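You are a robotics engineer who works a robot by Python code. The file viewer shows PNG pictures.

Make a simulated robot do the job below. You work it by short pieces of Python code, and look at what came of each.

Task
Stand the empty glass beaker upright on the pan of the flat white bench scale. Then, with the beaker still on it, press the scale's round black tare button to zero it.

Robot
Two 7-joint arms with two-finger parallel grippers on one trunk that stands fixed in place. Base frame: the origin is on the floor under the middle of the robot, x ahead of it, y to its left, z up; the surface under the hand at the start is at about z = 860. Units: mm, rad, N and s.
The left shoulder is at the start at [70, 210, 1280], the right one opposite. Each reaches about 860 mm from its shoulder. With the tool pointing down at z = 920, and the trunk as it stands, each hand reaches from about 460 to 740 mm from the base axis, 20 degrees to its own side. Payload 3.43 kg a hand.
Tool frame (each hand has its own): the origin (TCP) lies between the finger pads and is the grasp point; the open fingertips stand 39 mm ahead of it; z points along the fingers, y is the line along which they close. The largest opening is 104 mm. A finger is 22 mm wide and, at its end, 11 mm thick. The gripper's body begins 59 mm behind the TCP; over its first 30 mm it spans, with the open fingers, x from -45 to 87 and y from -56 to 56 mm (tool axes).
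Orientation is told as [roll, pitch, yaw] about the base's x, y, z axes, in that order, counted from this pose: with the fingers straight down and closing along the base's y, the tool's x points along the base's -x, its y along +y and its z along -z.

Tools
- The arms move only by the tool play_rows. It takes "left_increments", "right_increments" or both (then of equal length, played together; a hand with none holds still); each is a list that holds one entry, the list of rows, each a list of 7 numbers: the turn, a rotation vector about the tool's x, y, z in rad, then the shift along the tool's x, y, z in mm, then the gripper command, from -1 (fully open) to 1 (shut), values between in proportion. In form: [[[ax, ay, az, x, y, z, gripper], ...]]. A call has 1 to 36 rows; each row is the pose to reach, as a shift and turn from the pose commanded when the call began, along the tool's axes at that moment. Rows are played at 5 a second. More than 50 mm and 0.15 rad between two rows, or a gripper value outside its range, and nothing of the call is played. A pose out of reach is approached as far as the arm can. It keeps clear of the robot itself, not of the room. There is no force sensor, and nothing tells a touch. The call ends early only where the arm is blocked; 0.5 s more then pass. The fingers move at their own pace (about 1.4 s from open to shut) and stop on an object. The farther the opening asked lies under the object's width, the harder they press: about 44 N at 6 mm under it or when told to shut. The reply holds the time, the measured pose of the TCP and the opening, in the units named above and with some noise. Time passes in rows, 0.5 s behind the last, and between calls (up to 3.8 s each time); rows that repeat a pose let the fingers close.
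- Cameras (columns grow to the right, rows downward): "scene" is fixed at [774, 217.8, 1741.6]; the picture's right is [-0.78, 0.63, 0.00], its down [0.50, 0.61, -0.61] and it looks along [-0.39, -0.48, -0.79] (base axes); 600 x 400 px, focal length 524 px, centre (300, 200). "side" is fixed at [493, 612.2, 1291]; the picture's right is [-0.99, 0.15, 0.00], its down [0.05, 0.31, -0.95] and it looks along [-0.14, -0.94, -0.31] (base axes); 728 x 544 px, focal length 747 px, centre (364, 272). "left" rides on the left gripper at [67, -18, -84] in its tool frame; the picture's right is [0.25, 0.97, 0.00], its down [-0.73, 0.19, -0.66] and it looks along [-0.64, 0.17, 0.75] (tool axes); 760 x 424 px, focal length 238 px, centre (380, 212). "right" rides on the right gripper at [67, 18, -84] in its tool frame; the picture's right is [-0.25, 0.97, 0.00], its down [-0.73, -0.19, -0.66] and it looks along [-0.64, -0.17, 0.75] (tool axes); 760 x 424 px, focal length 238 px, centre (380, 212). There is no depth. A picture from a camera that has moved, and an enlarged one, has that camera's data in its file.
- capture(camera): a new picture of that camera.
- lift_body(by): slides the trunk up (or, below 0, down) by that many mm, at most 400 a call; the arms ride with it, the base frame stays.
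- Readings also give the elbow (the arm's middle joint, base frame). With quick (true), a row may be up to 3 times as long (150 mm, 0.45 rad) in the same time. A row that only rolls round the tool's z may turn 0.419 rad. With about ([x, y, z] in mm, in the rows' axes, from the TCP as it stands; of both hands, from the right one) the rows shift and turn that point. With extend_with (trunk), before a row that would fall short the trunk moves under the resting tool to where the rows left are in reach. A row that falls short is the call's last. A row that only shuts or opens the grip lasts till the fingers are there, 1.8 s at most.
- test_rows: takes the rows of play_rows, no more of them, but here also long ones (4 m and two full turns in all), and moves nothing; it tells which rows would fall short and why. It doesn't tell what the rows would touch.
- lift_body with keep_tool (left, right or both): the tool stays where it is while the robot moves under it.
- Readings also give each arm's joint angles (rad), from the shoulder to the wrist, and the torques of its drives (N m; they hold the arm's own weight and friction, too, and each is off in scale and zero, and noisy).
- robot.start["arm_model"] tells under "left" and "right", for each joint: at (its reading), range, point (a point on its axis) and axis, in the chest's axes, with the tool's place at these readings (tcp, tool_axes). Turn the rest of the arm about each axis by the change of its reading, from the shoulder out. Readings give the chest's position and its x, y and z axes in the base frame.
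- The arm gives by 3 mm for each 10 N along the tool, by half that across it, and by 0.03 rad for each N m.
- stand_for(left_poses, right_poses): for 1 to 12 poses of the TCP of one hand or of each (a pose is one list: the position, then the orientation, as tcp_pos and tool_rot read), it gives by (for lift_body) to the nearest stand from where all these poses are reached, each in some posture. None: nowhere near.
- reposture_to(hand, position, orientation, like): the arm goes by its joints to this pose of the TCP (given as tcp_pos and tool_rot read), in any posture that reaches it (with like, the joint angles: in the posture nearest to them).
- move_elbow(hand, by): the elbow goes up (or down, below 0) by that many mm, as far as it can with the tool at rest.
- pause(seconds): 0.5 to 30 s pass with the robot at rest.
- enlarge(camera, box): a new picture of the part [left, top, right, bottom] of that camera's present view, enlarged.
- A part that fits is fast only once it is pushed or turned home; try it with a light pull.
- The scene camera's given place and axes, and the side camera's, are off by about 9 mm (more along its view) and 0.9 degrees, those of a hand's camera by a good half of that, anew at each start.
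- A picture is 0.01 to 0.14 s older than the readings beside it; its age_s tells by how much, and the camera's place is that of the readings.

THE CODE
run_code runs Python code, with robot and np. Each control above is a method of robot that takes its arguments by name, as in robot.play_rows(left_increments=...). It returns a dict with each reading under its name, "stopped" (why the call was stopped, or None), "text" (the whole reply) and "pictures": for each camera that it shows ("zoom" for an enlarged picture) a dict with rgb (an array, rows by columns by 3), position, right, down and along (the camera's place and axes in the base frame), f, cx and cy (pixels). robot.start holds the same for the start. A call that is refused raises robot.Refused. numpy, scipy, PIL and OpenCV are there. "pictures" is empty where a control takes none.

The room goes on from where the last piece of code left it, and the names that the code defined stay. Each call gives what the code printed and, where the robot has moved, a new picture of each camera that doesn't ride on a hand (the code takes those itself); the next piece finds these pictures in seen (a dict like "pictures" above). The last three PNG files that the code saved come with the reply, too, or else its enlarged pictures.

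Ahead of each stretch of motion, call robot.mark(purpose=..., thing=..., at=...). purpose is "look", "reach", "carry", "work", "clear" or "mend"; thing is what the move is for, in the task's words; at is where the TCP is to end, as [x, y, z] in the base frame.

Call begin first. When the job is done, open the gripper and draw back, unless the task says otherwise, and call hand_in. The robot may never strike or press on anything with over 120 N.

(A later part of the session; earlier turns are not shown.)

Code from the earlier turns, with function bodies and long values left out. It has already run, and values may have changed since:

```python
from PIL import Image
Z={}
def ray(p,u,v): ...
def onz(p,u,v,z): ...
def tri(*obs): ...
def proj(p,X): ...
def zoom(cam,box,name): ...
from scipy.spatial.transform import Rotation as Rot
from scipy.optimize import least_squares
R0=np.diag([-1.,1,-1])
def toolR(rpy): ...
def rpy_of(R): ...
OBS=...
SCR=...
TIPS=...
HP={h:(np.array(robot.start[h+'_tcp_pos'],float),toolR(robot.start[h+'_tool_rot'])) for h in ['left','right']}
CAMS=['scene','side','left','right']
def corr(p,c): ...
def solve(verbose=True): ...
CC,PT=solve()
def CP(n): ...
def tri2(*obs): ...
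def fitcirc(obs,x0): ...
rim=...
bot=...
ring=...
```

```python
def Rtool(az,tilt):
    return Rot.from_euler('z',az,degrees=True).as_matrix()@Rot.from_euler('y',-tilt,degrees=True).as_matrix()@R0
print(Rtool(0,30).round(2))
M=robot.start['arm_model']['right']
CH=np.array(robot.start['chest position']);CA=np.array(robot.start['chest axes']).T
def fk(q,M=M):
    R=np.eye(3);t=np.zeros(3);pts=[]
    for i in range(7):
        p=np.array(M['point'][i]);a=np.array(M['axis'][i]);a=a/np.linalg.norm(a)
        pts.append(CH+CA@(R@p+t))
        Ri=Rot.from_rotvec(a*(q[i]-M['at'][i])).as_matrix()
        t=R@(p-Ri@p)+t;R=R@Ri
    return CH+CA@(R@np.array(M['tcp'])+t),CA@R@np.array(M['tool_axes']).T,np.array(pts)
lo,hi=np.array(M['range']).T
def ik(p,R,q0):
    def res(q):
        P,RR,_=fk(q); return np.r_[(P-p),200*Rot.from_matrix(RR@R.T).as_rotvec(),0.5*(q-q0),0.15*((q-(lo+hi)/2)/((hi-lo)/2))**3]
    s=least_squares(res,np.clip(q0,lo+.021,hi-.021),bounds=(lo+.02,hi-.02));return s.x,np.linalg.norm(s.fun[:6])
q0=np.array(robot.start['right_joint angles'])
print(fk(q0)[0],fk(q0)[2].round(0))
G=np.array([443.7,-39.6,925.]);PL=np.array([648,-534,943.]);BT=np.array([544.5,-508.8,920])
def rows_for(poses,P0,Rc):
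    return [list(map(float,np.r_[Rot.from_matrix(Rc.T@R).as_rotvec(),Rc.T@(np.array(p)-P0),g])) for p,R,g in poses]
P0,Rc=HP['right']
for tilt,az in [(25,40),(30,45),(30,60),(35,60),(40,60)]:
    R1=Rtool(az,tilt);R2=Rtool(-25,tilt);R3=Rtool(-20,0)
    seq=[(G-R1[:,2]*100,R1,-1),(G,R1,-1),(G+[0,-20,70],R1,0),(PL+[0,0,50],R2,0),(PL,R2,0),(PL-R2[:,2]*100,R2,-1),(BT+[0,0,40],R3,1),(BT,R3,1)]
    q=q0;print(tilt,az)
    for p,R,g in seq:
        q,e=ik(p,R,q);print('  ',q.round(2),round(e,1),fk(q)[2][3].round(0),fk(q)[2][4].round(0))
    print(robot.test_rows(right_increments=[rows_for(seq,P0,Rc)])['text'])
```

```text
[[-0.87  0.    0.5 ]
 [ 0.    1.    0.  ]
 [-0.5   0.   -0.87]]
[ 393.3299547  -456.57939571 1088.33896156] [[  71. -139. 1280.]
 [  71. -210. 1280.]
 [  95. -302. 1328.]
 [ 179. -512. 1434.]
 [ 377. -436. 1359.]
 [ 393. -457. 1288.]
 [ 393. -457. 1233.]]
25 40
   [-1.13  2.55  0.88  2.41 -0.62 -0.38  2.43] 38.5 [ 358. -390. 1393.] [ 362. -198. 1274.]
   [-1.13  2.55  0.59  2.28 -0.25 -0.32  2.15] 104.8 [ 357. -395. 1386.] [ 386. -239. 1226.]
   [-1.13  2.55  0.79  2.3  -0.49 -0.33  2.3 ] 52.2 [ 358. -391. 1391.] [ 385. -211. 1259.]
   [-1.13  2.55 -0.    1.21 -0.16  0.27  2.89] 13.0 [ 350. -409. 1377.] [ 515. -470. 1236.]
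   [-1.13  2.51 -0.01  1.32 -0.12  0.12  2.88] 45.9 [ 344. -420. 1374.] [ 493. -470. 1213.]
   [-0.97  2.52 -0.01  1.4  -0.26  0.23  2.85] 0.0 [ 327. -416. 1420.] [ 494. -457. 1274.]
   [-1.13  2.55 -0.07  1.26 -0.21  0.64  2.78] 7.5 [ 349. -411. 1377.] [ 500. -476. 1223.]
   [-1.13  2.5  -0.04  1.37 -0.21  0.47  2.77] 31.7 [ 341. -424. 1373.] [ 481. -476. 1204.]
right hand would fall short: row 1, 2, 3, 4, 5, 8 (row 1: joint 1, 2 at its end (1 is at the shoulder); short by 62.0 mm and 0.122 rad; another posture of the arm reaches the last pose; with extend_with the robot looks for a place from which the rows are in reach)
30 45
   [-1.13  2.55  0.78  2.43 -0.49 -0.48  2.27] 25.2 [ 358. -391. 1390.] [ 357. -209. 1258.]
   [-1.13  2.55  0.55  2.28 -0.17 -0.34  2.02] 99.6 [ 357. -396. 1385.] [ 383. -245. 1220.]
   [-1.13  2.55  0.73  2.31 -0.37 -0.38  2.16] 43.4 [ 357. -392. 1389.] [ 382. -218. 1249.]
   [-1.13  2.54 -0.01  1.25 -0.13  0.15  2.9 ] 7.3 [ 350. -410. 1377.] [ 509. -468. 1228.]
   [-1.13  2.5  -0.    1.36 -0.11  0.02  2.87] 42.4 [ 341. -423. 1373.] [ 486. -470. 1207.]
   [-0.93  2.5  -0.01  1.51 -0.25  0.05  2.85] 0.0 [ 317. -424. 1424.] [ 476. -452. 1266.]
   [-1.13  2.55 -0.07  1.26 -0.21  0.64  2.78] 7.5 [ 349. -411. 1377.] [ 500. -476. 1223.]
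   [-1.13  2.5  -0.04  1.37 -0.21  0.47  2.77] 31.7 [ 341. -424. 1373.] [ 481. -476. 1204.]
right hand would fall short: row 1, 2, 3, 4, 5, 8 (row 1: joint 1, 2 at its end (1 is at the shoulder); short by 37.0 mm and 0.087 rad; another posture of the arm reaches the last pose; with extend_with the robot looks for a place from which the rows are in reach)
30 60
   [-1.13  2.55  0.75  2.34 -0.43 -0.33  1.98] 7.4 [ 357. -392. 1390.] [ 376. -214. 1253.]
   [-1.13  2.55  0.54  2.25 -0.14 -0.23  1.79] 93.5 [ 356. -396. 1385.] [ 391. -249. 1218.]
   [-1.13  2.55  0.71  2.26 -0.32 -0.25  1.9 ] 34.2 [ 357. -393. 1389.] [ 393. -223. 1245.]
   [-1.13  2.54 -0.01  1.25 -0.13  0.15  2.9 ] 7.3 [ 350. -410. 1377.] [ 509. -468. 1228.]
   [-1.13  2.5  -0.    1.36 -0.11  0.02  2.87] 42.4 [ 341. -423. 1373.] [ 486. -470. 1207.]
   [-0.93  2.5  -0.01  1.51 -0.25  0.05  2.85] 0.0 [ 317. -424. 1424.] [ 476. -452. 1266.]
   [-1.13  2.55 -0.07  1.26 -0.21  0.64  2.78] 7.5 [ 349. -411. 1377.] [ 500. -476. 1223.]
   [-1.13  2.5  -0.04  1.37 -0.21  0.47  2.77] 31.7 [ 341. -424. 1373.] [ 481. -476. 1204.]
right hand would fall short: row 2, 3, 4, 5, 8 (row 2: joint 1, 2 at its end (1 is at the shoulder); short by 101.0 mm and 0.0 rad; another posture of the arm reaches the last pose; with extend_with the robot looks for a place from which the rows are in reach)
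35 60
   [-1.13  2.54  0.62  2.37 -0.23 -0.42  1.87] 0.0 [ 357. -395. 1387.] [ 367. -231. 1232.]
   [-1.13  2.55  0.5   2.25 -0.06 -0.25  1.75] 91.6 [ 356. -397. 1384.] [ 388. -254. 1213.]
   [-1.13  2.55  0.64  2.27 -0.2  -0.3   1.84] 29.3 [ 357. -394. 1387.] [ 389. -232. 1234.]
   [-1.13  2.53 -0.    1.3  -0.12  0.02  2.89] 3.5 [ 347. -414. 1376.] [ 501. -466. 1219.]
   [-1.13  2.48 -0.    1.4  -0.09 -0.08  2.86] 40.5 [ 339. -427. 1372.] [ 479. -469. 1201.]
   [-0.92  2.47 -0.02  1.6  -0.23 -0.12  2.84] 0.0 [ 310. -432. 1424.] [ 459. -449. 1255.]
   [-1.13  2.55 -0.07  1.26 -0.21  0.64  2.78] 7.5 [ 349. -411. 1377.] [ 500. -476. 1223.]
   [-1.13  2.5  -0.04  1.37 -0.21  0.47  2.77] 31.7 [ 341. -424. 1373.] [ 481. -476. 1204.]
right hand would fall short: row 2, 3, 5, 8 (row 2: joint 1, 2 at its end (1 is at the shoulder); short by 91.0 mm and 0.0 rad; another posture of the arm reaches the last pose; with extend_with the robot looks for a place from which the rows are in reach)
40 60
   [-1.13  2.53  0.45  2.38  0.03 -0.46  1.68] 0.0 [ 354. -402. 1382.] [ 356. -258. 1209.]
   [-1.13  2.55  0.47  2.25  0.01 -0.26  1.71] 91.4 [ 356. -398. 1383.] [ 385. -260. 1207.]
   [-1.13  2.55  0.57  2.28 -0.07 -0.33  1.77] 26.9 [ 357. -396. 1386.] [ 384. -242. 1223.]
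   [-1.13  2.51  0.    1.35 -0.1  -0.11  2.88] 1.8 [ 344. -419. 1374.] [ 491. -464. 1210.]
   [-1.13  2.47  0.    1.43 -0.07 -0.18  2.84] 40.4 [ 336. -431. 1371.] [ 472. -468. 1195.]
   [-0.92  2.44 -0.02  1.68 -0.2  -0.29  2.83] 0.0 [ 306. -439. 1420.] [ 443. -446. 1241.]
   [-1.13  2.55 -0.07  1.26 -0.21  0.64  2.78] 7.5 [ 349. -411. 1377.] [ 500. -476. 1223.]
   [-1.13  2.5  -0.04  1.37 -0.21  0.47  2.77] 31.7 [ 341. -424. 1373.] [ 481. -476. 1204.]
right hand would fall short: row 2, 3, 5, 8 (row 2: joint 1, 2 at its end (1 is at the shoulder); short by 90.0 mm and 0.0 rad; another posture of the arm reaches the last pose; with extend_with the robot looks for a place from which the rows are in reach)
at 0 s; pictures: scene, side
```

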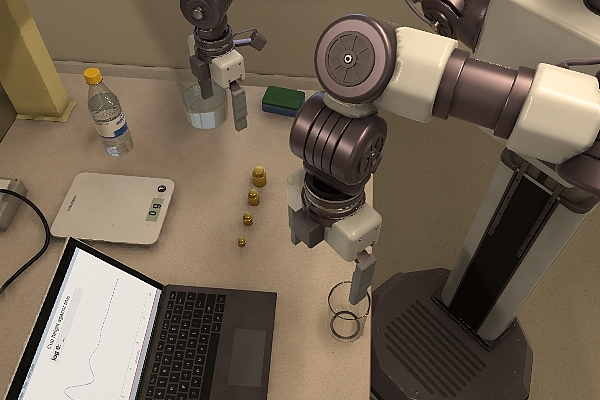

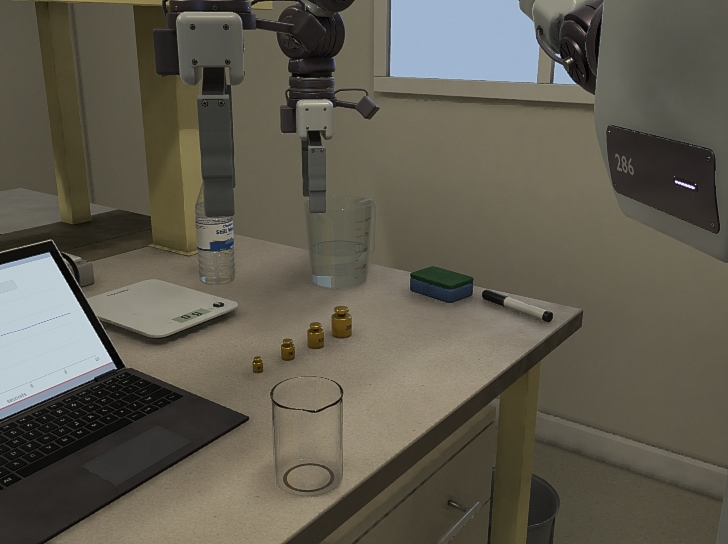

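```python
print('table corner',onz(CP('side'),583,309,859),onz(CP('side'),290,540,859),onz(CP('scene'),371,398,859),onz(CP('scene'),373,175,859))
def seq_for(tilt,az,az2=-25):
    R1=Rtool(az,tilt);R2=Rtool(az2,tilt);R3=Rtool(-20,0)
    return [(G-R1[:,2]*100,R1,-1),(G,R1,-1),(G+[0,-20,70],R1,0),(PL+[0,0,50],R2,0),(PL,R2,0),(PL-R2[:,2]*100,R2,-1),(BT+[0,0,40],R3,1),(BT,R3,1)]
for dz in [-100,-150,-200]:
  for tilt,az in [(30,60),(40,60),(40,75)]:
    q=q0;print(dz,tilt,az)
    for i,(p,R,g) in enumerate(seq_for(tilt,az)):
        q,e=ik(p-[0,0,dz],R,q)
        if i in(0,1,4,7):print('  ',q.round(2),round(e,1),fk(q)[2][3].round(0)+[0,0,dz],fk(q)[2][4].round(0)+[0,0,dz])
seq=seq_for(35,60)
print(robot.stand_for(right_poses=[list(map(float,np.r_[p,rpy_of(R)])) for p,R,g in seq])['text'])
rng=np.random.default_rng(0)
p,R,g=seq[1];sol=[]
for k in range(60):
    q,e=ik(p,R,rng.uniform(lo,hi))
    if e<1: sol.append(q)
for q in sorted(sol,key=lambda q:q[0]): print(q.round(2),fk(q)[2][3].round(0))
```

```text
table corner [ -39.46499459 -457.13409743  859.        ] [468.34489714  54.73378704 859.        ] [498.0033886   83.43657049 859.        ] [ 154.67819469 -264.77827685  859.        ]
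-100 30 60
   [-0.85  2.55  0.85  2.4  -0.55 -0.09  2.2 ] 0.0 [ 315. -390. 1368.] [ 357. -202. 1252.]
   [-1.13  2.55  0.85  2.27 -0.43 -0.23  1.99] 32.9 [ 358. -390. 1292.] [ 392. -204. 1170.]
   [-1.13  2.32  0.55  1.19 -0.66  0.12  2.49] 0.0 [ 313. -458. 1265.] [ 520. -469. 1177.]
   [-1.11  2.39  0.41  1.15 -0.91  0.62  2.33] 0.0 [ 324. -443. 1275.] [ 527. -468. 1181.]
-100 40 60
   [-0.91  2.37  0.78  2.48 -0.41 -0.26  2.  ] 0.0 [ 299. -441. 1328.] [ 342. -251. 1216.]
   [-1.13  2.55  0.71  2.3  -0.2  -0.34  1.87] 21.6 [ 357. -393. 1289.] [ 384. -221. 1146.]
   [-1.12  2.23  0.58  1.36 -0.57 -0.16  2.49] 0.0 [ 290. -480. 1258.] [ 492. -469. 1159.]
   [-1.11  2.39  0.42  1.14 -0.92  0.62  2.33] 0.0 [ 323. -444. 1274.] [ 527. -468. 1181.]
-100 40 75
   [-0.92  2.34  0.74  2.31 -0.35  0.06  1.68] 0.0 [ 293. -451. 1320.] [ 377. -272. 1212.]
   [-1.13  2.55  0.7   2.21 -0.16 -0.12  1.64] 16.1 [ 357. -393. 1288.] [ 404. -227. 1143.]
   [-1.12  2.23  0.59  1.36 -0.58 -0.16  2.48] 0.0 [ 289. -481. 1257.] [ 492. -470. 1159.]
   [-1.11  2.39  0.44  1.14 -0.93  0.62  2.32] 0.0 [ 323. -444. 1273.] [ 527. -469. 1181.]
-150 30 60
   [-0.7   2.54  0.87  2.38 -0.56  0.07  2.26] 0.0 [ 283. -393. 1351.] [ 345. -202. 1248.]
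   [-1.13  2.55  1.08  2.28 -0.68 -0.16  2.13] 14.4 [ 357. -387. 1248.] [ 388. -180. 1164.]
   [-1.1   2.28  0.76  1.16 -0.88  0.09  2.36] 0.0 [ 301. -466. 1222.] [ 522. -469. 1179.]
   [-1.06  2.38  0.55  1.09 -1.15  0.62  2.18] 0.0 [ 316. -445. 1239.] [ 533. -467. 1181.]
-150 40 60
   [-0.74  2.37  0.8   2.48 -0.45 -0.11  2.11] 0.0 [ 270. -442. 1314.] [ 331. -249. 1215.]
   [-1.11  2.55  0.93  2.33 -0.44 -0.33  2.05] 0.0 [ 355. -389. 1250.] [ 380. -194. 1140.]
   [-1.04  2.19  0.69  1.37 -0.73 -0.14  2.42] 0.0 [ 276. -487. 1222.] [ 491. -469. 1158.]
   [-1.03  2.39  0.47  1.11 -1.08  0.65  2.23] 0.0 [ 316. -442. 1245.] [ 531. -465. 1180.]
-150 40 75
   [-0.78  2.33  0.77  2.31 -0.39  0.18  1.78] 0.0 [ 270. -452. 1299.] [ 368. -270. 1210.]
   [-1.06  2.54  0.81  2.23 -0.28 -0.06  1.76] 0.0 [ 349. -391. 1260.] [ 403. -211. 1136.]
   [-1.01  2.21  0.62  1.37 -0.69 -0.12  2.45] 0.0 [ 277. -483. 1229.] [ 491. -467. 1158.]
   [-1.01  2.4   0.42  1.13 -1.03  0.67  2.26] 0.0 [ 316. -439. 1250.] [ 529. -464. 1179.]
-200 30 60
   [-0.57  2.52  0.9   2.33 -0.58  0.24  2.3 ] 0.0 [ 252. -397. 1324.] [ 334. -203. 1242.]
   [-1.13  2.55  1.32  2.27 -0.9  -0.04  2.24] 3.9 [ 356. -385. 1205.] [ 378. -165. 1163.]
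   [-1.05  2.28  0.86  1.1  -1.03  0.11  2.27] 0.0 [ 297. -464. 1188.] [ 522. -468. 1178.]
   [-0.99  2.41  0.54  1.02 -1.27  0.68  2.09] 0.0 [ 315. -434. 1211.] [ 537. -462. 1179.]
-200 40 60
   [-0.59  2.37  0.83  2.45 -0.48  0.06  2.2 ] 0.0 [ 239. -443. 1292.] [ 319. -248. 1211.]
   [-0.95  2.55  0.94  2.35 -0.47 -0.21  2.16] 0.0 [ 332. -389. 1244.] [ 370. -193. 1140.]
   [-0.91  2.23  0.64  1.36 -0.79 -0.07  2.44] 0.0 [ 269. -480. 1202.] [ 489. -464. 1156.]
   [-0.92  2.46  0.34  1.1  -1.08  0.77  2.23] 0.0 [ 312. -426. 1228.] [ 529. -458. 1174.]
-200 40 75
   [-0.66  2.33  0.81  2.28 -0.42  0.31  1.86] 0.0 [ 247. -452. 1273.] [ 359. -269. 1205.]
   [-0.93  2.53  0.84  2.24 -0.33  0.04  1.85] 0.0 [ 327. -395. 1245.] [ 395. -210. 1135.]
   [-0.89  2.24  0.59  1.37 -0.76 -0.05  2.46] 0.0 [ 270. -477. 1207.] [ 489. -462. 1156.]
   [-0.91  2.47  0.31  1.12 -1.04  0.79  2.25] 0.0 [ 312. -425. 1231.] [ 527. -458. 1173.]
by: -100.0
[ 0.09 -0.38 -0.05  2.12  0.41 -1.92 -1.39] [130. -76. 955.]
[ 0.1  -0.28 -0.17  2.11  0.61 -1.93 -1.44] [ 137. -105.  945.]
[ 0.68  0.5  -0.78  2.07 -1.45 -0.64  1.53] [ 291. -361. 1043.]
[ 0.68  0.5  -0.78  2.07 -1.45 -0.64  1.53] [ 291. -361. 1043.]
[ 0.68  0.5  -0.78  2.07 -1.45 -0.64  1.53] [ 291. -361. 1043.]
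[ 0.68  0.5  -0.78  2.07 -1.45 -0.64  1.53] [ 291. -361. 1043.]
[ 0.68  0.5  -0.78  2.07 -1.45 -0.64  1.53] [ 291. -361. 1043.]
[ 0.69  0.5  -0.79  2.07 -1.44 -0.64  1.53] [ 292. -362. 1045.]
[ 0.93  0.63 -1.2   2.09 -1.11 -0.57  1.59] [ 321. -397. 1108.]
[ 1.    0.65 -1.31  2.1  -1.03 -0.56  1.61] [ 329. -402. 1125.]
[ 1.04  0.66 -1.36  2.1  -1.   -0.55  1.61] [ 333. -403. 1133.]
[ 1.08  0.66 -1.42  2.1  -0.95 -0.55  1.62] [ 337. -404. 1143.]
[ 1.09  0.66 -1.44  2.1  -0.94 -0.54  1.63] [ 338. -405. 1145.]
[ 1.21  0.66 -1.62  2.11 -0.82 -0.53  1.65] [ 350. -405. 1174.]
[ 1.29  0.66 -1.73  2.11 -0.74 -0.52  1.67] [ 358. -403. 1192.]
[ 1.3   0.65 -1.76  2.11 -0.72 -0.51  1.68] [ 359. -402. 1196.]
[ 1.44  0.62 -1.95  2.11 -0.58 -0.5   1.71] [ 372. -394. 1227.]
[ 1.53  0.58 -2.1   2.12 -0.47 -0.49  1.74] [ 381. -384. 1252.]
[ 1.65  0.5  -2.31  2.12 -0.29 -0.48  1.78] [ 394. -361. 1287.]
[ 1.78  0.37 -2.55  2.12 -0.07 -0.47  1.84] [ 406. -323. 1324.]
[ 1.78  0.37 -2.55  2.12 -0.07 -0.47  1.84] [ 406. -323. 1324.]
[ 1.78  0.37 -2.55  2.12 -0.07 -0.47  1.84] [ 406. -323. 1324.]
at 0 s; pictures: scene, side
```

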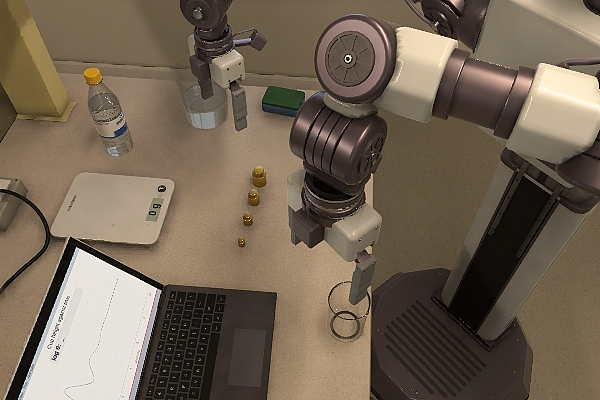

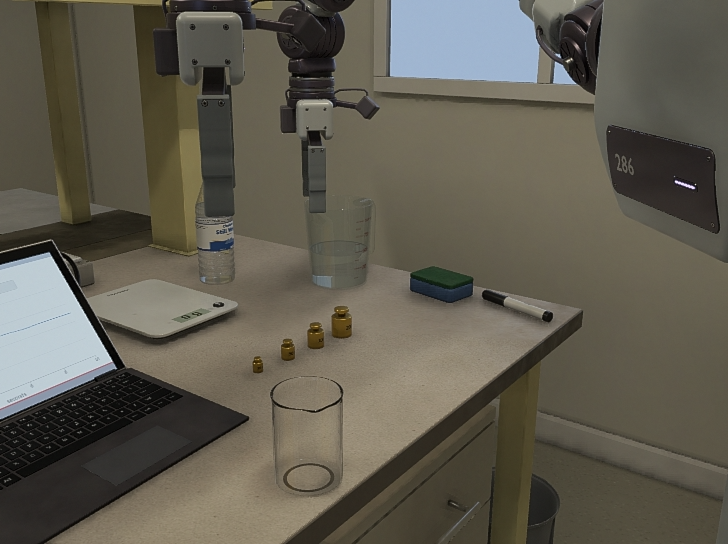

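```python
for tilt,az in [(30,45),(35,60),(40,60),(35,45)]:
    q=np.array([1.6,0.6,-2.0,2.3,-0.5,-0.5,1.7]);print(tilt,az);qs=[]
    for i,(p,R,g) in enumerate(seq_for(tilt,az)):
        q,e=ik(p,R,q);qs.append(q)
        print('  ',q.round(2),round(e,1),fk(q)[2][3].round(0),fk(q)[2][4].round(0))
    if (tilt,az)==(35,60):
        for s in np.linspace(0,1,11):
            P,R,pts=fk(q0+(qs[0]-q0)*s);print('     path',P.round(0),R[:,2].round(2),pts[3].round(0),pts[4].round(0))
```

```text
30 45
   [ 1.87  0.52 -2.14  2.43 -0.79 -0.56  2.49] 0.0 [ 383. -363. 1360.] [ 352. -166. 1256.]
   [ 1.61  0.43 -2.16  2.15 -0.64 -0.63  2.24] 0.0 [ 406. -334. 1278.] [ 393. -140. 1165.]
   [ 1.8   0.5  -2.11  2.28 -0.75 -0.51  2.37] 0.0 [ 391. -356. 1340.] [ 384. -155. 1238.]
   [ 1.75  0.9  -2.19  1.11 -0.78 -0.03  2.3 ] 0.0 [ 311. -473. 1304.] [ 524. -478. 1232.]
   [ 1.61  0.88 -2.16  1.04 -0.68 -0.05  2.29] 0.0 [ 318. -467. 1273.] [ 524. -479. 1182.]
   [ 1.86  1.05 -2.1   1.42 -0.95 -0.19  2.36] 0.0 [ 266. -505. 1322.] [ 482. -468. 1272.]
   [ 1.73  0.84 -2.23  0.97 -1.16  0.39  2.1 ] 0.0 [ 327. -457. 1301.] [ 539. -481. 1230.]
   [ 1.62  0.82 -2.21  0.92 -1.09  0.38  2.11] 0.0 [ 333. -452. 1275.] [ 539. -481. 1190.]
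35 60
   [ 1.73  0.78 -2.04  2.37 -0.65 -0.41  1.88] 0.0 [ 341. -441. 1310.] [ 367. -231. 1232.]
   [ 1.49  0.6  -2.04  2.12 -0.51 -0.49  1.73] 0.0 [ 378. -388. 1242.] [ 400. -186. 1146.]
   [ 1.68  0.67 -2.    2.24 -0.64 -0.4   1.88] 0.0 [ 366. -410. 1299.] [ 394. -201. 1221.]
   [ 1.64  0.99 -1.97  1.19 -0.78 -0.22  2.22] 0.0 [ 291. -491. 1284.] [ 508. -483. 1223.]
   [ 1.52  0.96 -1.96  1.13 -0.67 -0.22  2.2 ] 0.0 [ 298. -484. 1256.] [ 507. -483. 1173.]
   [ 1.72  1.14 -1.9   1.53 -0.95 -0.37  2.33] 0.0 [ 245. -520. 1296.] [ 461. -469. 1257.]
   [ 1.66  0.85 -2.06  0.92 -1.26  0.3   2.02] 0.0 [ 326. -459. 1288.] [ 542. -487. 1232.]
   [ 1.56  0.83 -2.05  0.87 -1.18  0.3   2.02] 0.0 [ 331. -453. 1263.] [ 542. -486. 1192.]
     path [ 393. -457. 1088.] [ 0. -0. -1.] [ 179. -512. 1434.] [ 377. -436. 1359.]
     path [ 371. -477. 1066.] [ 0.08  0.06 -1.  ] [ 133. -537. 1407.] [ 338. -475. 1338.]
     path [ 359. -469. 1034.] [ 0.15  0.14 -0.98] [ 102. -554. 1367.] [ 310. -494. 1302.]
     path [ 361. -437. 1000.] [ 0.22  0.23 -0.95] [  91. -563. 1319.] [ 297. -494. 1261.]
     path [ 375. -384.  974.] [ 0.27  0.34 -0.9 ] [ 101. -565. 1273.] [ 301. -474. 1223.]
     path [ 394. -319.  962.] [ 0.29  0.43 -0.85] [ 128. -559. 1235.] [ 315. -440. 1196.]
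     path [ 411. -249.  963.] [ 0.3   0.51 -0.81] [ 170. -546. 1212.] [ 335. -395. 1183.]
     path [ 420. -184.  973.] [ 0.29  0.56 -0.77] [ 219. -526. 1208.] [ 353. -347. 1183.]
     path [ 421. -132.  986.] [ 0.27  0.58 -0.77] [ 268. -502. 1224.] [ 364. -300. 1194.]
     path [417. -99. 998.] [ 0.26  0.56 -0.79] [ 311. -473. 1259.] [ 369. -260. 1212.]
     path [ 415.  -89. 1007.] [ 0.29  0.5  -0.82] [ 341. -441. 1310.] [ 367. -231. 1232.]
40 60
   [ 1.64  0.88 -2.03  2.38 -0.54 -0.45  1.72] 0.0 [ 319. -467. 1284.] [ 356. -257. 1210.]
   [ 1.42  0.67 -2.01  2.13 -0.4  -0.52  1.59] 0.0 [ 362. -408. 1222.] [ 391. -206. 1129.]
   [ 1.61  0.74 -1.98  2.26 -0.55 -0.44  1.76] 0.0 [ 352. -430. 1279.] [ 387. -221. 1204.]
   [ 1.59  1.04 -1.9   1.28 -0.71 -0.34  2.19] 0.0 [ 276. -501. 1273.] [ 492. -484. 1210.]
   [ 1.47  1.   -1.91  1.21 -0.59 -0.34  2.17] 0.0 [ 284. -494. 1247.] [ 491. -484. 1160.]
   [ 1.64  1.2  -1.84  1.63 -0.88 -0.5   2.31] 0.0 [ 229. -530. 1283.] [ 440. -467. 1239.]
   [ 1.64  0.85 -2.    0.9  -1.29  0.27  1.99] 0.0 [ 326. -460. 1284.] [ 543. -489. 1233.]
   [ 1.54  0.83 -2.    0.85 -1.21  0.28  2.  ] 0.0 [ 331. -453. 1260.] [ 543. -488. 1192.]
35 45
   [ 1.81  0.6  -2.16  2.48 -0.71 -0.7   2.37] 0.0 [ 375. -388. 1337.] [ 343. -189. 1238.]
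   [ 1.56  0.5  -2.15  2.17 -0.53 -0.72  2.1 ] 0.0 [ 396. -356. 1259.] [ 385. -159. 1150.]
   [ 1.76  0.55 -2.12  2.31 -0.67 -0.61  2.28] 0.0 [ 384. -375. 1325.] [ 377. -173. 1225.]
   [ 1.72  0.96 -2.14  1.21 -0.72 -0.17  2.29] 0.0 [ 296. -486. 1298.] [ 508. -479. 1222.]
   [ 1.59  0.93 -2.12  1.14 -0.62 -0.18  2.28] 0.0 [ 304. -480. 1268.] [ 508. -480. 1172.]
   [ 1.82  1.12 -2.06  1.54 -0.9  -0.34  2.37] 0.0 [ 248. -518. 1310.] [ 461. -466. 1257.]
   [ 1.71  0.84 -2.2   0.96 -1.18  0.37  2.09] 0.0 [ 327. -458. 1298.] [ 540. -482. 1230.]
   [ 1.61  0.82 -2.18  0.91 -1.11  0.37  2.09] 0.0 [ 332. -452. 1272.] [ 540. -482. 1190.]
at 0 s; pictures: none, as the robot has not moved
```

```python
TILT=35;AZ1=60
R1=Rtool(AZ1,TILT);PRE=G-R1[:,2]*125
print(PRE)
box=np.array([[x,y,z] for x in(-11,11) for y in(-63,63) for z in(39,)]+[[x,y,-59] for x in(-45,87) for y in(-56,56)]+[[95,18,-84]])
for q1 in [1.5,1.65,1.8,1.95]:
    def res(q):
        P,RR,_=fk(q); return np.r_[(P-PRE),200*Rot.from_matrix(RR@R1.T).as_rotvec(),50*(q[0]-q1)]
    q=least_squares(res,[1.73,.78,-2.04,2.37,-.65,-.41,1.88]).x
    zs=[];ys=[];db=[]
    for s in np.linspace(0,1,41):
        P,R,pts=fk(q0+(q-q0)*s);B=P+box@R.T;zs.append((P[2],B[:,2].min()));ys.append(B[:,1].min());db.append(np.linalg.norm(B-[444,-40,955],axis=1).min())
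    print(q.round(2),fk(q)[2][3].round(0),np.min(zs,0).round(0),round(min(ys)),round(min(db)))
print('jug rim',tri2(('scene',198,77),('side',337,202)))
```

```text
[ 407.85147273 -101.69147061 1027.39400554]
[ 1.5   0.88 -1.6   2.43 -0.99 -0.36  1.94] [ 321. -464. 1261.] [977. 918.] -537 80
[ 1.65  0.87 -1.81  2.42 -0.84 -0.36  1.93] [ 324. -461. 1293.] [977. 917.] -539 78
[ 1.8   0.83 -2.04  2.42 -0.68 -0.37  1.92] [ 327. -454. 1326.] [976. 914.] -539 75
[ 1.95  0.76 -2.28  2.42 -0.5  -0.38  1.9 ] [ 332. -438. 1363.] [973. 909.] -539 72
jug rim (array([ 348.2, -632. , 1005.8]), [7.5, 7.5])
at 0 s; pictures: none, as the robot has not moved
```

```python
PRE=np.array([408,-112,1058.])
def res(q):
    P,RR,_=fk(q); return np.r_[(P-PRE),200*Rot.from_matrix(RR@R1.T).as_rotvec(),50*(q[0]-1.7)]
qpre=least_squares(res,[1.73,.78,-2.04,2.37,-.65,-.41,1.88]).x
LF=np.array([[515+dx,-28+dy,z] for dx in(-11,11) for dy in(-63,63) for z in(1148,1190,1240)]+[[x,y,1246] for x in(428,560) for y in(-100,30)])
body=np.array([[x,y,z] for x in(-45,0,45) for y in(-75,0,75) for z in(-59,-100,-140)]+[[x,y,z] for x in(-50,50) for y in(-50,50) for z in(-200,-260)])
print(qpre.round(2))
for s in np.linspace(0,1,11):
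    P,R,pts=fk(q0+(qpre-q0)*s);B=P+box@R.T;BB=P+body@R.T
    print(P.round(0),B[:,2].min().round(0),B[:,1].min().round(0),np.linalg.norm(BB[:,None]-LF[None],axis=2).min().round(0),pts[3].round(0))
```

```text
[ 1.7   0.91 -1.72  2.46 -0.93 -0.27  1.99]
[ 393. -457. 1088.] 1049.0 -520.0 282.0 [ 179. -512. 1434.]
[ 371. -473. 1075.] 1032.0 -535.0 309.0 [ 135. -535. 1412.]
[ 358. -467. 1052.] 1005.0 -533.0 318.0 [ 104. -551. 1377.]
[ 358. -440. 1028.] 975.0 -510.0 309.0 [  90. -561. 1336.]
[ 368. -397. 1008.] 951.0 -469.0 281.0 [  94. -565. 1293.]
[ 384. -341.  999.] 939.0 -421.0 235.0 [ 115. -563. 1258.]
[ 401. -281. 1002.] 941.0 -372.0 186.0 [ 150. -554. 1234.]
[ 412. -222. 1013.] 955.0 -323.0 146.0 [ 193. -541. 1226.]
[ 415. -171. 1029.] 975.0 -281.0 118.0 [ 238. -522. 1236.]
[ 413. -133. 1045.] 998.0 -250.0 99.0 [ 280. -499. 1263.]
[ 408. -112. 1058.] 1020.0 -231.0 65.0 [ 312. -472. 1306.]
at 0 s; pictures: none, as the robot has not moved
```

```python
PRE=np.array([413,-116,1053.])
def res(q):
    P,RR,_=fk(q); return np.r_[(P-PRE),200*Rot.from_matrix(RR@R1.T).as_rotvec(),50*(q[0]-1.7)]
qpre=least_squares(res,qpre).x;print(qpre.round(2))
robot.mark(purpose='reach',thing='empty glass beaker',at=[float(v) for v in G])
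r=robot.reposture_to(hand='right',position=[float(v) for v in PRE],orientation=[float(v) for v in rpy_of(R1)],like=[float(v) for v in qpre])
print(r['text']);last=r
c=robot.capture(camera='right');Z['r1']=c['pictures']['right'];Z['r1']['cam']='right'
Image.fromarray(Z['r1']['rgb']).resize((1520,848),Image.LANCZOS).save('r1.png')
```

```text
[ 1.7   0.92 -1.75  2.43 -0.9  -0.26  1.95]
time_s: 5.2
left_tcp_pos: [515.1, -27.8, 1187.4]
left_tool_rot: [0.002, 0.002, -0.001]
left_grip_width: 104.2
left_joint angles: [2.114, -0.03, -1.813, 1.332, -1.459, 0.585, 2.899]
left_joint torques: [19.83, 4.36, 5.12, -3.1, -0.05, 0.11, -0.01]
left_elbow: [375.4, 170.5, 1457.1]
right_tcp_pos: [414.4, -116.6, 1051.2]
right_tool_rot: [0.001, -0.613, 1.044]
right_grip_width: 104.1
right_joint angles: [1.684, 0.922, -1.719, 2.447, -0.922, -0.271, 1.967]
right_joint torques: [21.37, -1.77, 4.76, 0.37, 0.87, -0.23, 0.01]
right_elbow: [305.1, -474.6, 1300.4]
trunk travel left (down, up): [-775.0, 165.0]
chest position: [5.0, -1.7, 1278.9]
chest axes: [[1.0, 0.0, -0.004], [0.0, 1.0, 0.0014], [0.004, -0.0014, 1.0]]
at 5 s; pictures: scene, side, r1.png
```

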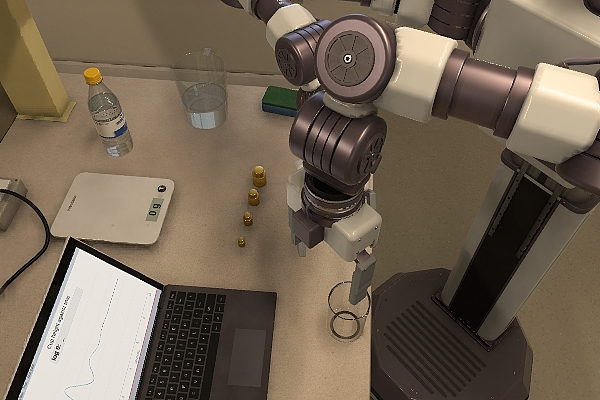

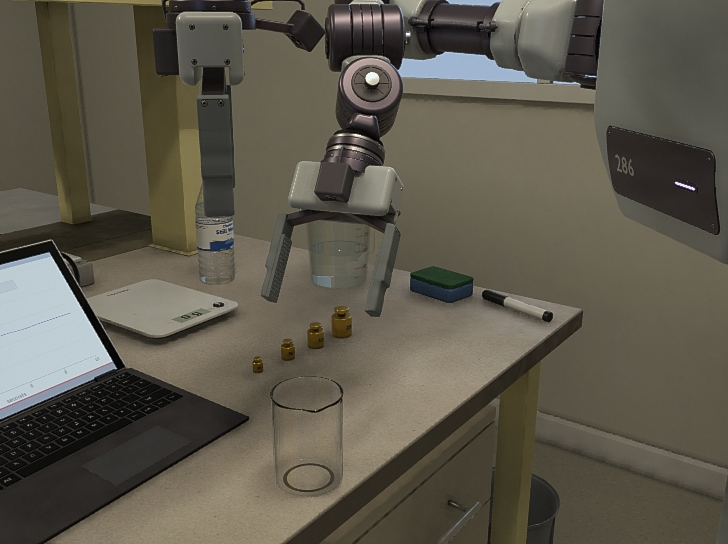

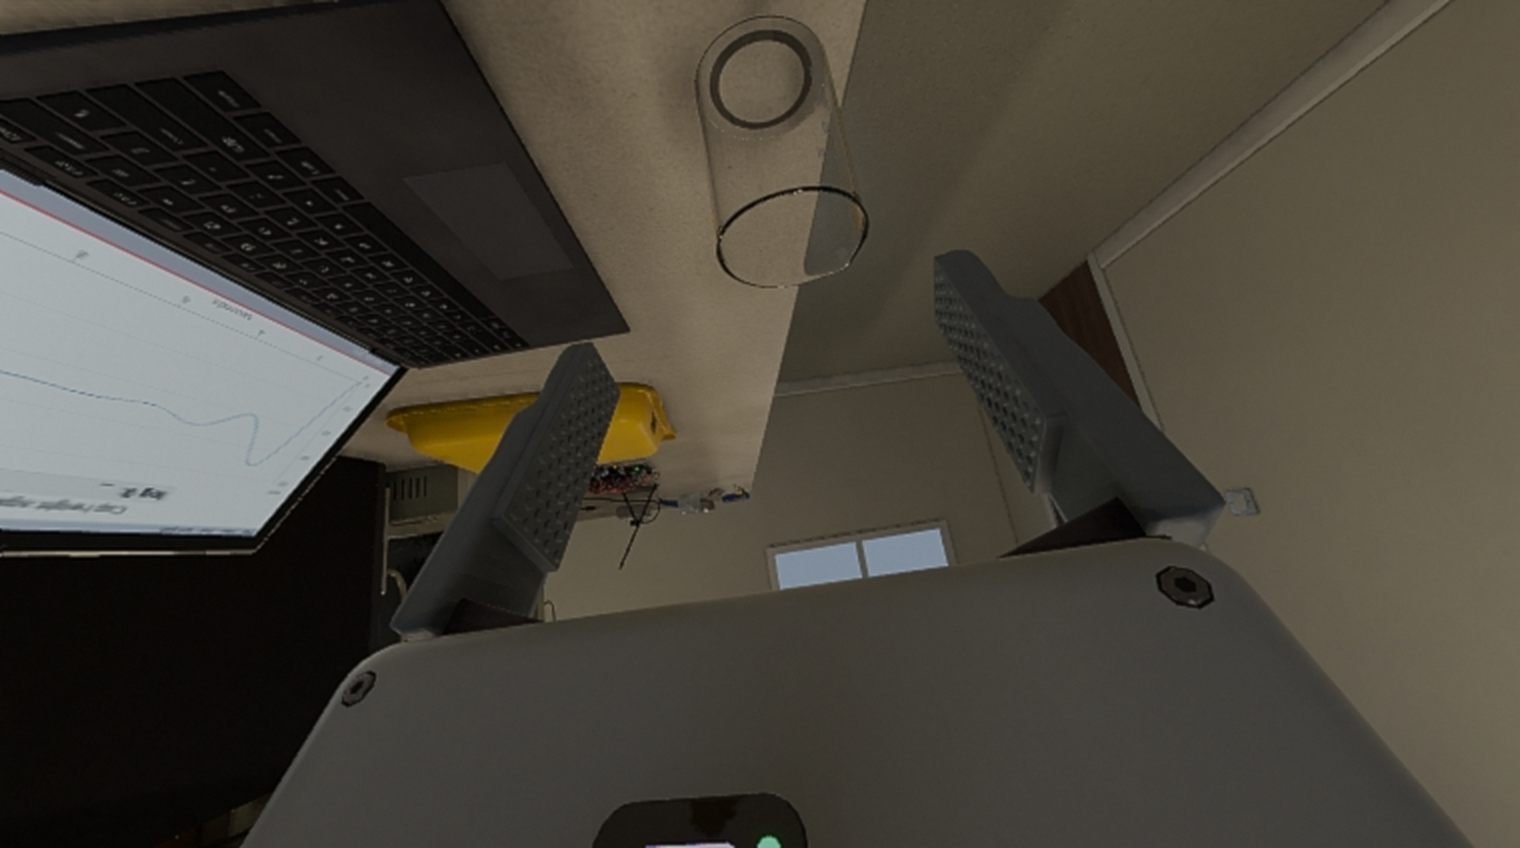

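```python
from PIL import ImageDraw
def circ(c,r,n=48): return [np.array([c[0]+r*np.cos(a),c[1]+r*np.sin(a),c[2]]) for a in np.linspace(0,2*np.pi,n,endpoint=False)]
def overlay(n,pts,fn=None):
    im=Image.fromarray(Z[n]['rgb']).convert('RGB');d=ImageDraw.Draw(im);p=CP(n)
    for X in pts:
        u,v=proj(p,X);d.ellipse([u-1,v-1,u+1,v+1],fill=(255,0,0))
    im.save((fn or n)+'.png')
def pose(r,h='right'): return np.array(r[h+'_tcp_pos'],float),toolR(r[h+'_tool_rot'])
zoom('right',[260,0,520,150],'r1z')
overlay('r1z',circ([443.8,-39.6,953.9],34.9)+circ([443.5,-39.8,859.3],33.8))
zoom('side',[230,150,430,330],'s1z')
P,R=pose(last)
overlay('s1z',[P+R@np.array([x,y,z]) for x in(-11,11) for y in(-63,-52,52,63) for z in(39,)]+[P])
```

```text
at 5 s; pictures: r1z.png, s1z.png
```

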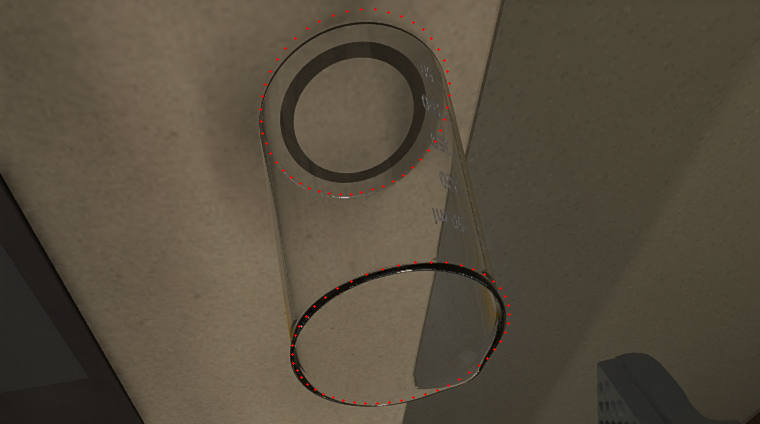

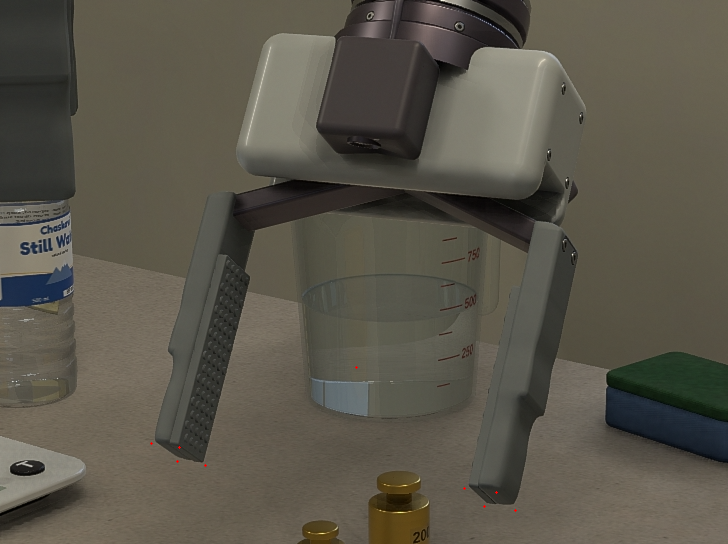

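```python
from scipy.spatial.transform import Slerp
def gw(w): return float(1-2*w/104.)
def ease(n): 
    s=np.arange(1,n+1)/n; return 0.5-0.5*np.cos(np.pi*s)
def bez(pts,s):
    pts=[np.array(p,float) for p in pts]
    while len(pts)>1: pts=[a+(b-a)*s for a,b in zip(pts,pts[1:])]
    return pts[0]
def slerp(Ra,Rb,s): return Ra@Rot.from_rotvec(Rot.from_matrix(Ra.T@Rb).as_rotvec()*s).as_matrix()
def play(seq,test=False):
    global CMD,last
    rows=rows_for(seq,*CMD)
    if test: print(robot.test_rows(right_increments=[rows])['text']);return
    r=robot.play_rows(right_increments=[rows]);last=r
    CMD=(np.array(seq[-1][0],float),seq[-1][1])
    P,R=pose(r)
    print('stopped',r['stopped'],'t',r['time_s'],'tcp',P,'err',(P-CMD[0]).round(1),Rot.from_matrix(R@CMD[1].T).as_rotvec().round(3),'w',r['right_grip_width'])
    print(r['right_joint angles'],r['right_joint torques'],r['right_elbow'],r['chest position'])
    return r
CMD=(PRE.copy(),R1)
G=np.array([444,-39.5,928.])
seq=[(bez([PRE,G-R1[:,2]*100,G-R1[:,2]*60,G],s),R1,-1) for s in ease(9)]
seq+=[(G,R1,gw(63))]
play(seq,True)
robot.mark(purpose='reach',thing='empty glass beaker',at=[float(v) for v in G])
r=play(seq)
zoom('side',[220,300,420,510],'s2z')
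c=robot.capture(camera='right');Z['r2']=c['pictures']['right'];Z['r2']['cam']='right'
Image.fromarray(Z['r2']['rgb']).resize((1520,848),Image.LANCZOS).save('r2.png')
```

```text
every row is in reach
stopped None t 8.8 tcp [442.1 -40.5 927.4] err [-1.9 -1.  -0.6] [ 0.008  0.001 -0.001] w 70.1
[1.325, 0.656, -1.784, 2.124, -0.7, -0.52, 1.684] [22.89, 1.84, 4.55, 2.06, 0.59, -0.02, -0.07] [360.8, -402.9, 1204.5] [4.0, -1.3, 1282.2]
at 9 s; pictures: scene, side, s2z.png, r2.png
```

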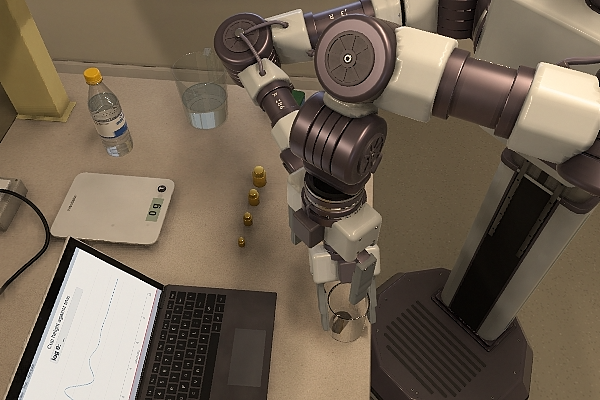

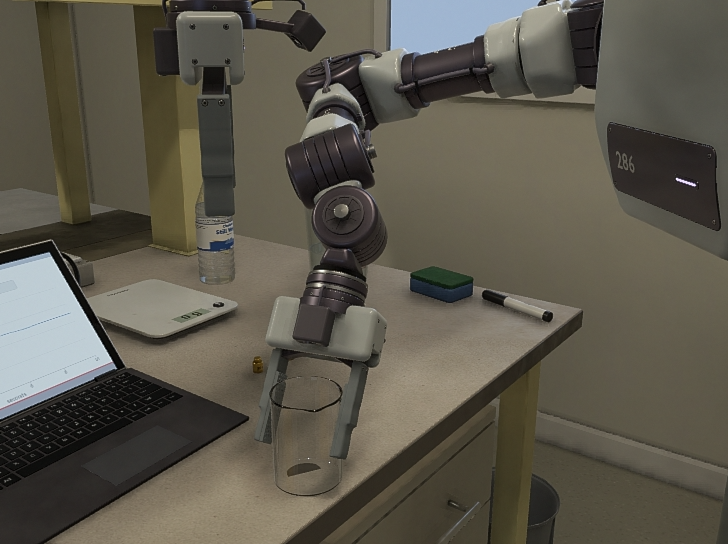

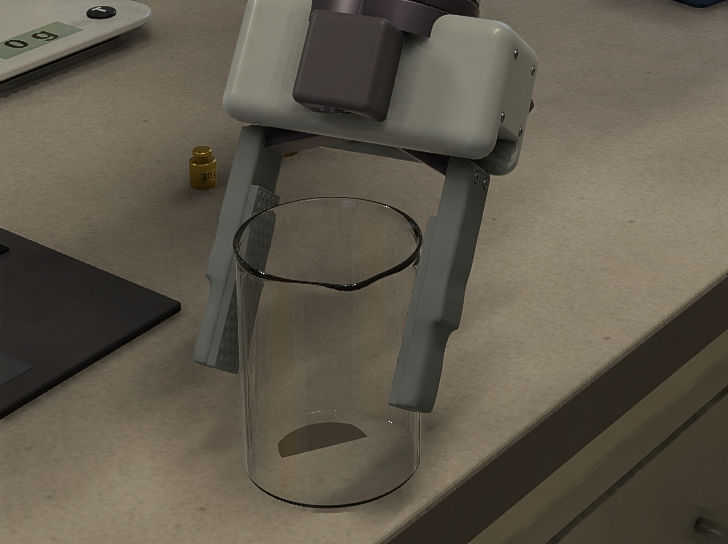

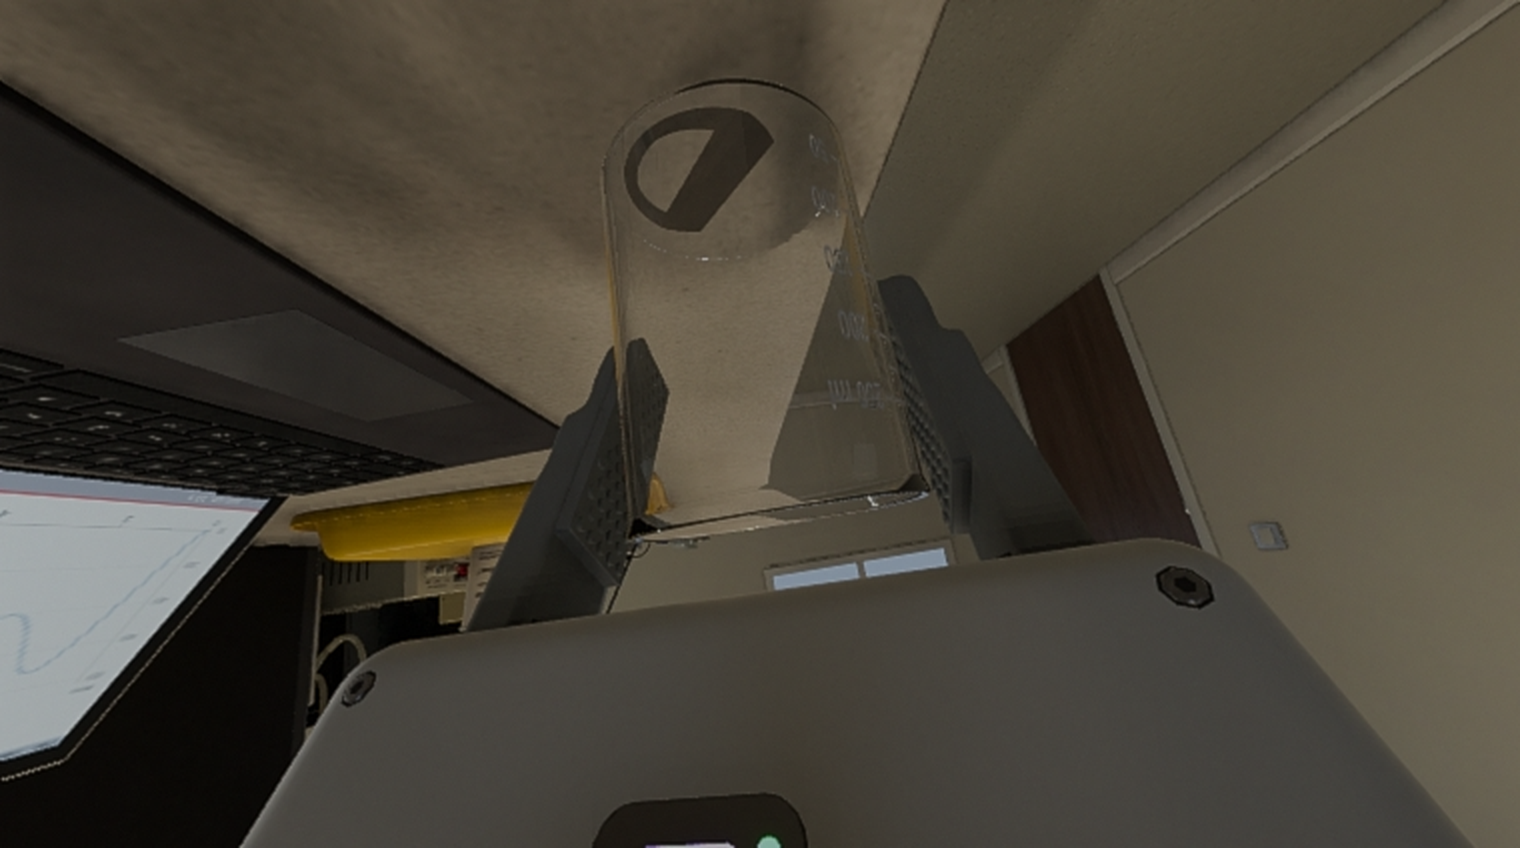

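```python
zoom('side',[240,360,380,510],'sb2')
zoom('scene',[290,265,410,355],'cb2')
zoom('right',[200,20,580,300],'r2z')
for n in['sb2','cb2','r2z']: overlay(n,circ([443.8,-39.6,953.9],34.9)+circ([443.5,-39.8,859.3],33.8))
```

```text
at 9 s; pictures: sb2.png, cb2.png, r2z.png
```

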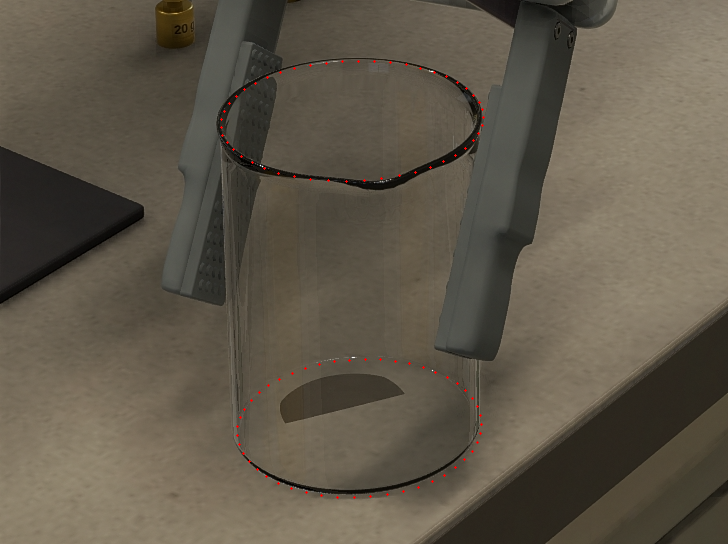

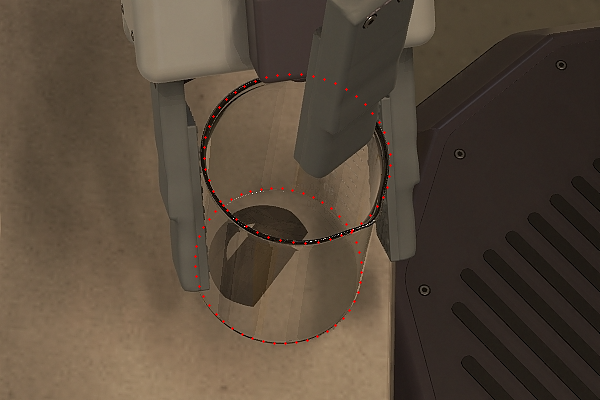

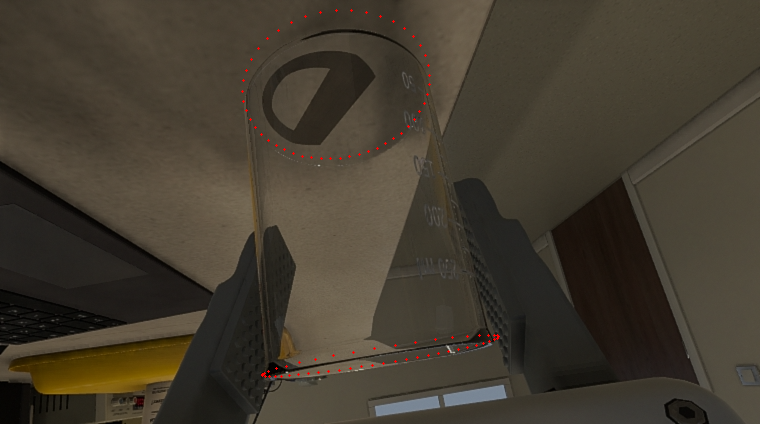

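```python
AZ2=-25;R2=Rtool(AZ2,TILT)
PL=np.array([647,-533,945.6]);HOV=PL+[0,0,18]
cp=[G,G+[0,0,115],G+[10,-130,105],PL+[-50,60,85],PL+[0,0,85],HOV]
ss=np.linspace(0,1,400);pp=np.array([bez(cp,s) for s in ss]);L=np.r_[0,np.cumsum(np.linalg.norm(np.diff(pp,axis=0),axis=1))]
seq=[]
for e in ease(24):
    s=np.interp(e*L[-1],L,ss);p=bez(cp,s)
    f=np.clip((e-0.04)/0.92,0,1)
    seq.append((p,Rtool(AZ1+(AZ2-AZ1)*f,TILT),gw(63)))
print(np.array([p for p,_,_ in seq]).round(0)[::2], max(np.linalg.norm(a[0]-b[0]) for a,b in zip(seq,seq[1:])))
t=robot.test_rows(right_increments=[rows_for(seq,*CMD)]);print(t['text'])
if 'every row is in reach' in t['text']:
    robot.mark(purpose='carry',thing='empty glass beaker',at=[float(v) for v in PL])
    r=play(seq)
    zoom('side',[50,190,270,355],'s3z')
    zoom('scene',[30,130,210,250],'c3z')
    zoom('right',[150,0,610,260],'r3z')
```

```text
[[ 444.  -40.  931.]
 [ 444.  -42.  951.]
 [ 448.  -62.  985.]
 [ 461. -111. 1009.]
 [ 481. -175. 1022.]
 [ 508. -247. 1027.]
 [ 538. -321. 1028.]
 [ 570. -391. 1026.]
 [ 601. -453. 1020.]
 [ 627. -501. 1008.]
 [ 644. -529.  986.]
 [ 647. -533.  966.]] 39.86359080121584
every row is in reach
stopped None t 14.8 tcp [ 645.8 -532.6  963.2] err [-1.2  0.4 -0.4] [0.002 0.001 0.003] w 70.1
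[1.489, 1.011, -1.777, 1.192, -0.789, -0.293, 2.138] [27.57, 1.68, 5.43, -0.46, 0.8, -0.21, -0.2] [283.6, -493.7, 1254.1] [4.8, -2.6, 1279.1]
at 15 s; pictures: scene, side, s3z.png, c3z.png, r3z.png
```

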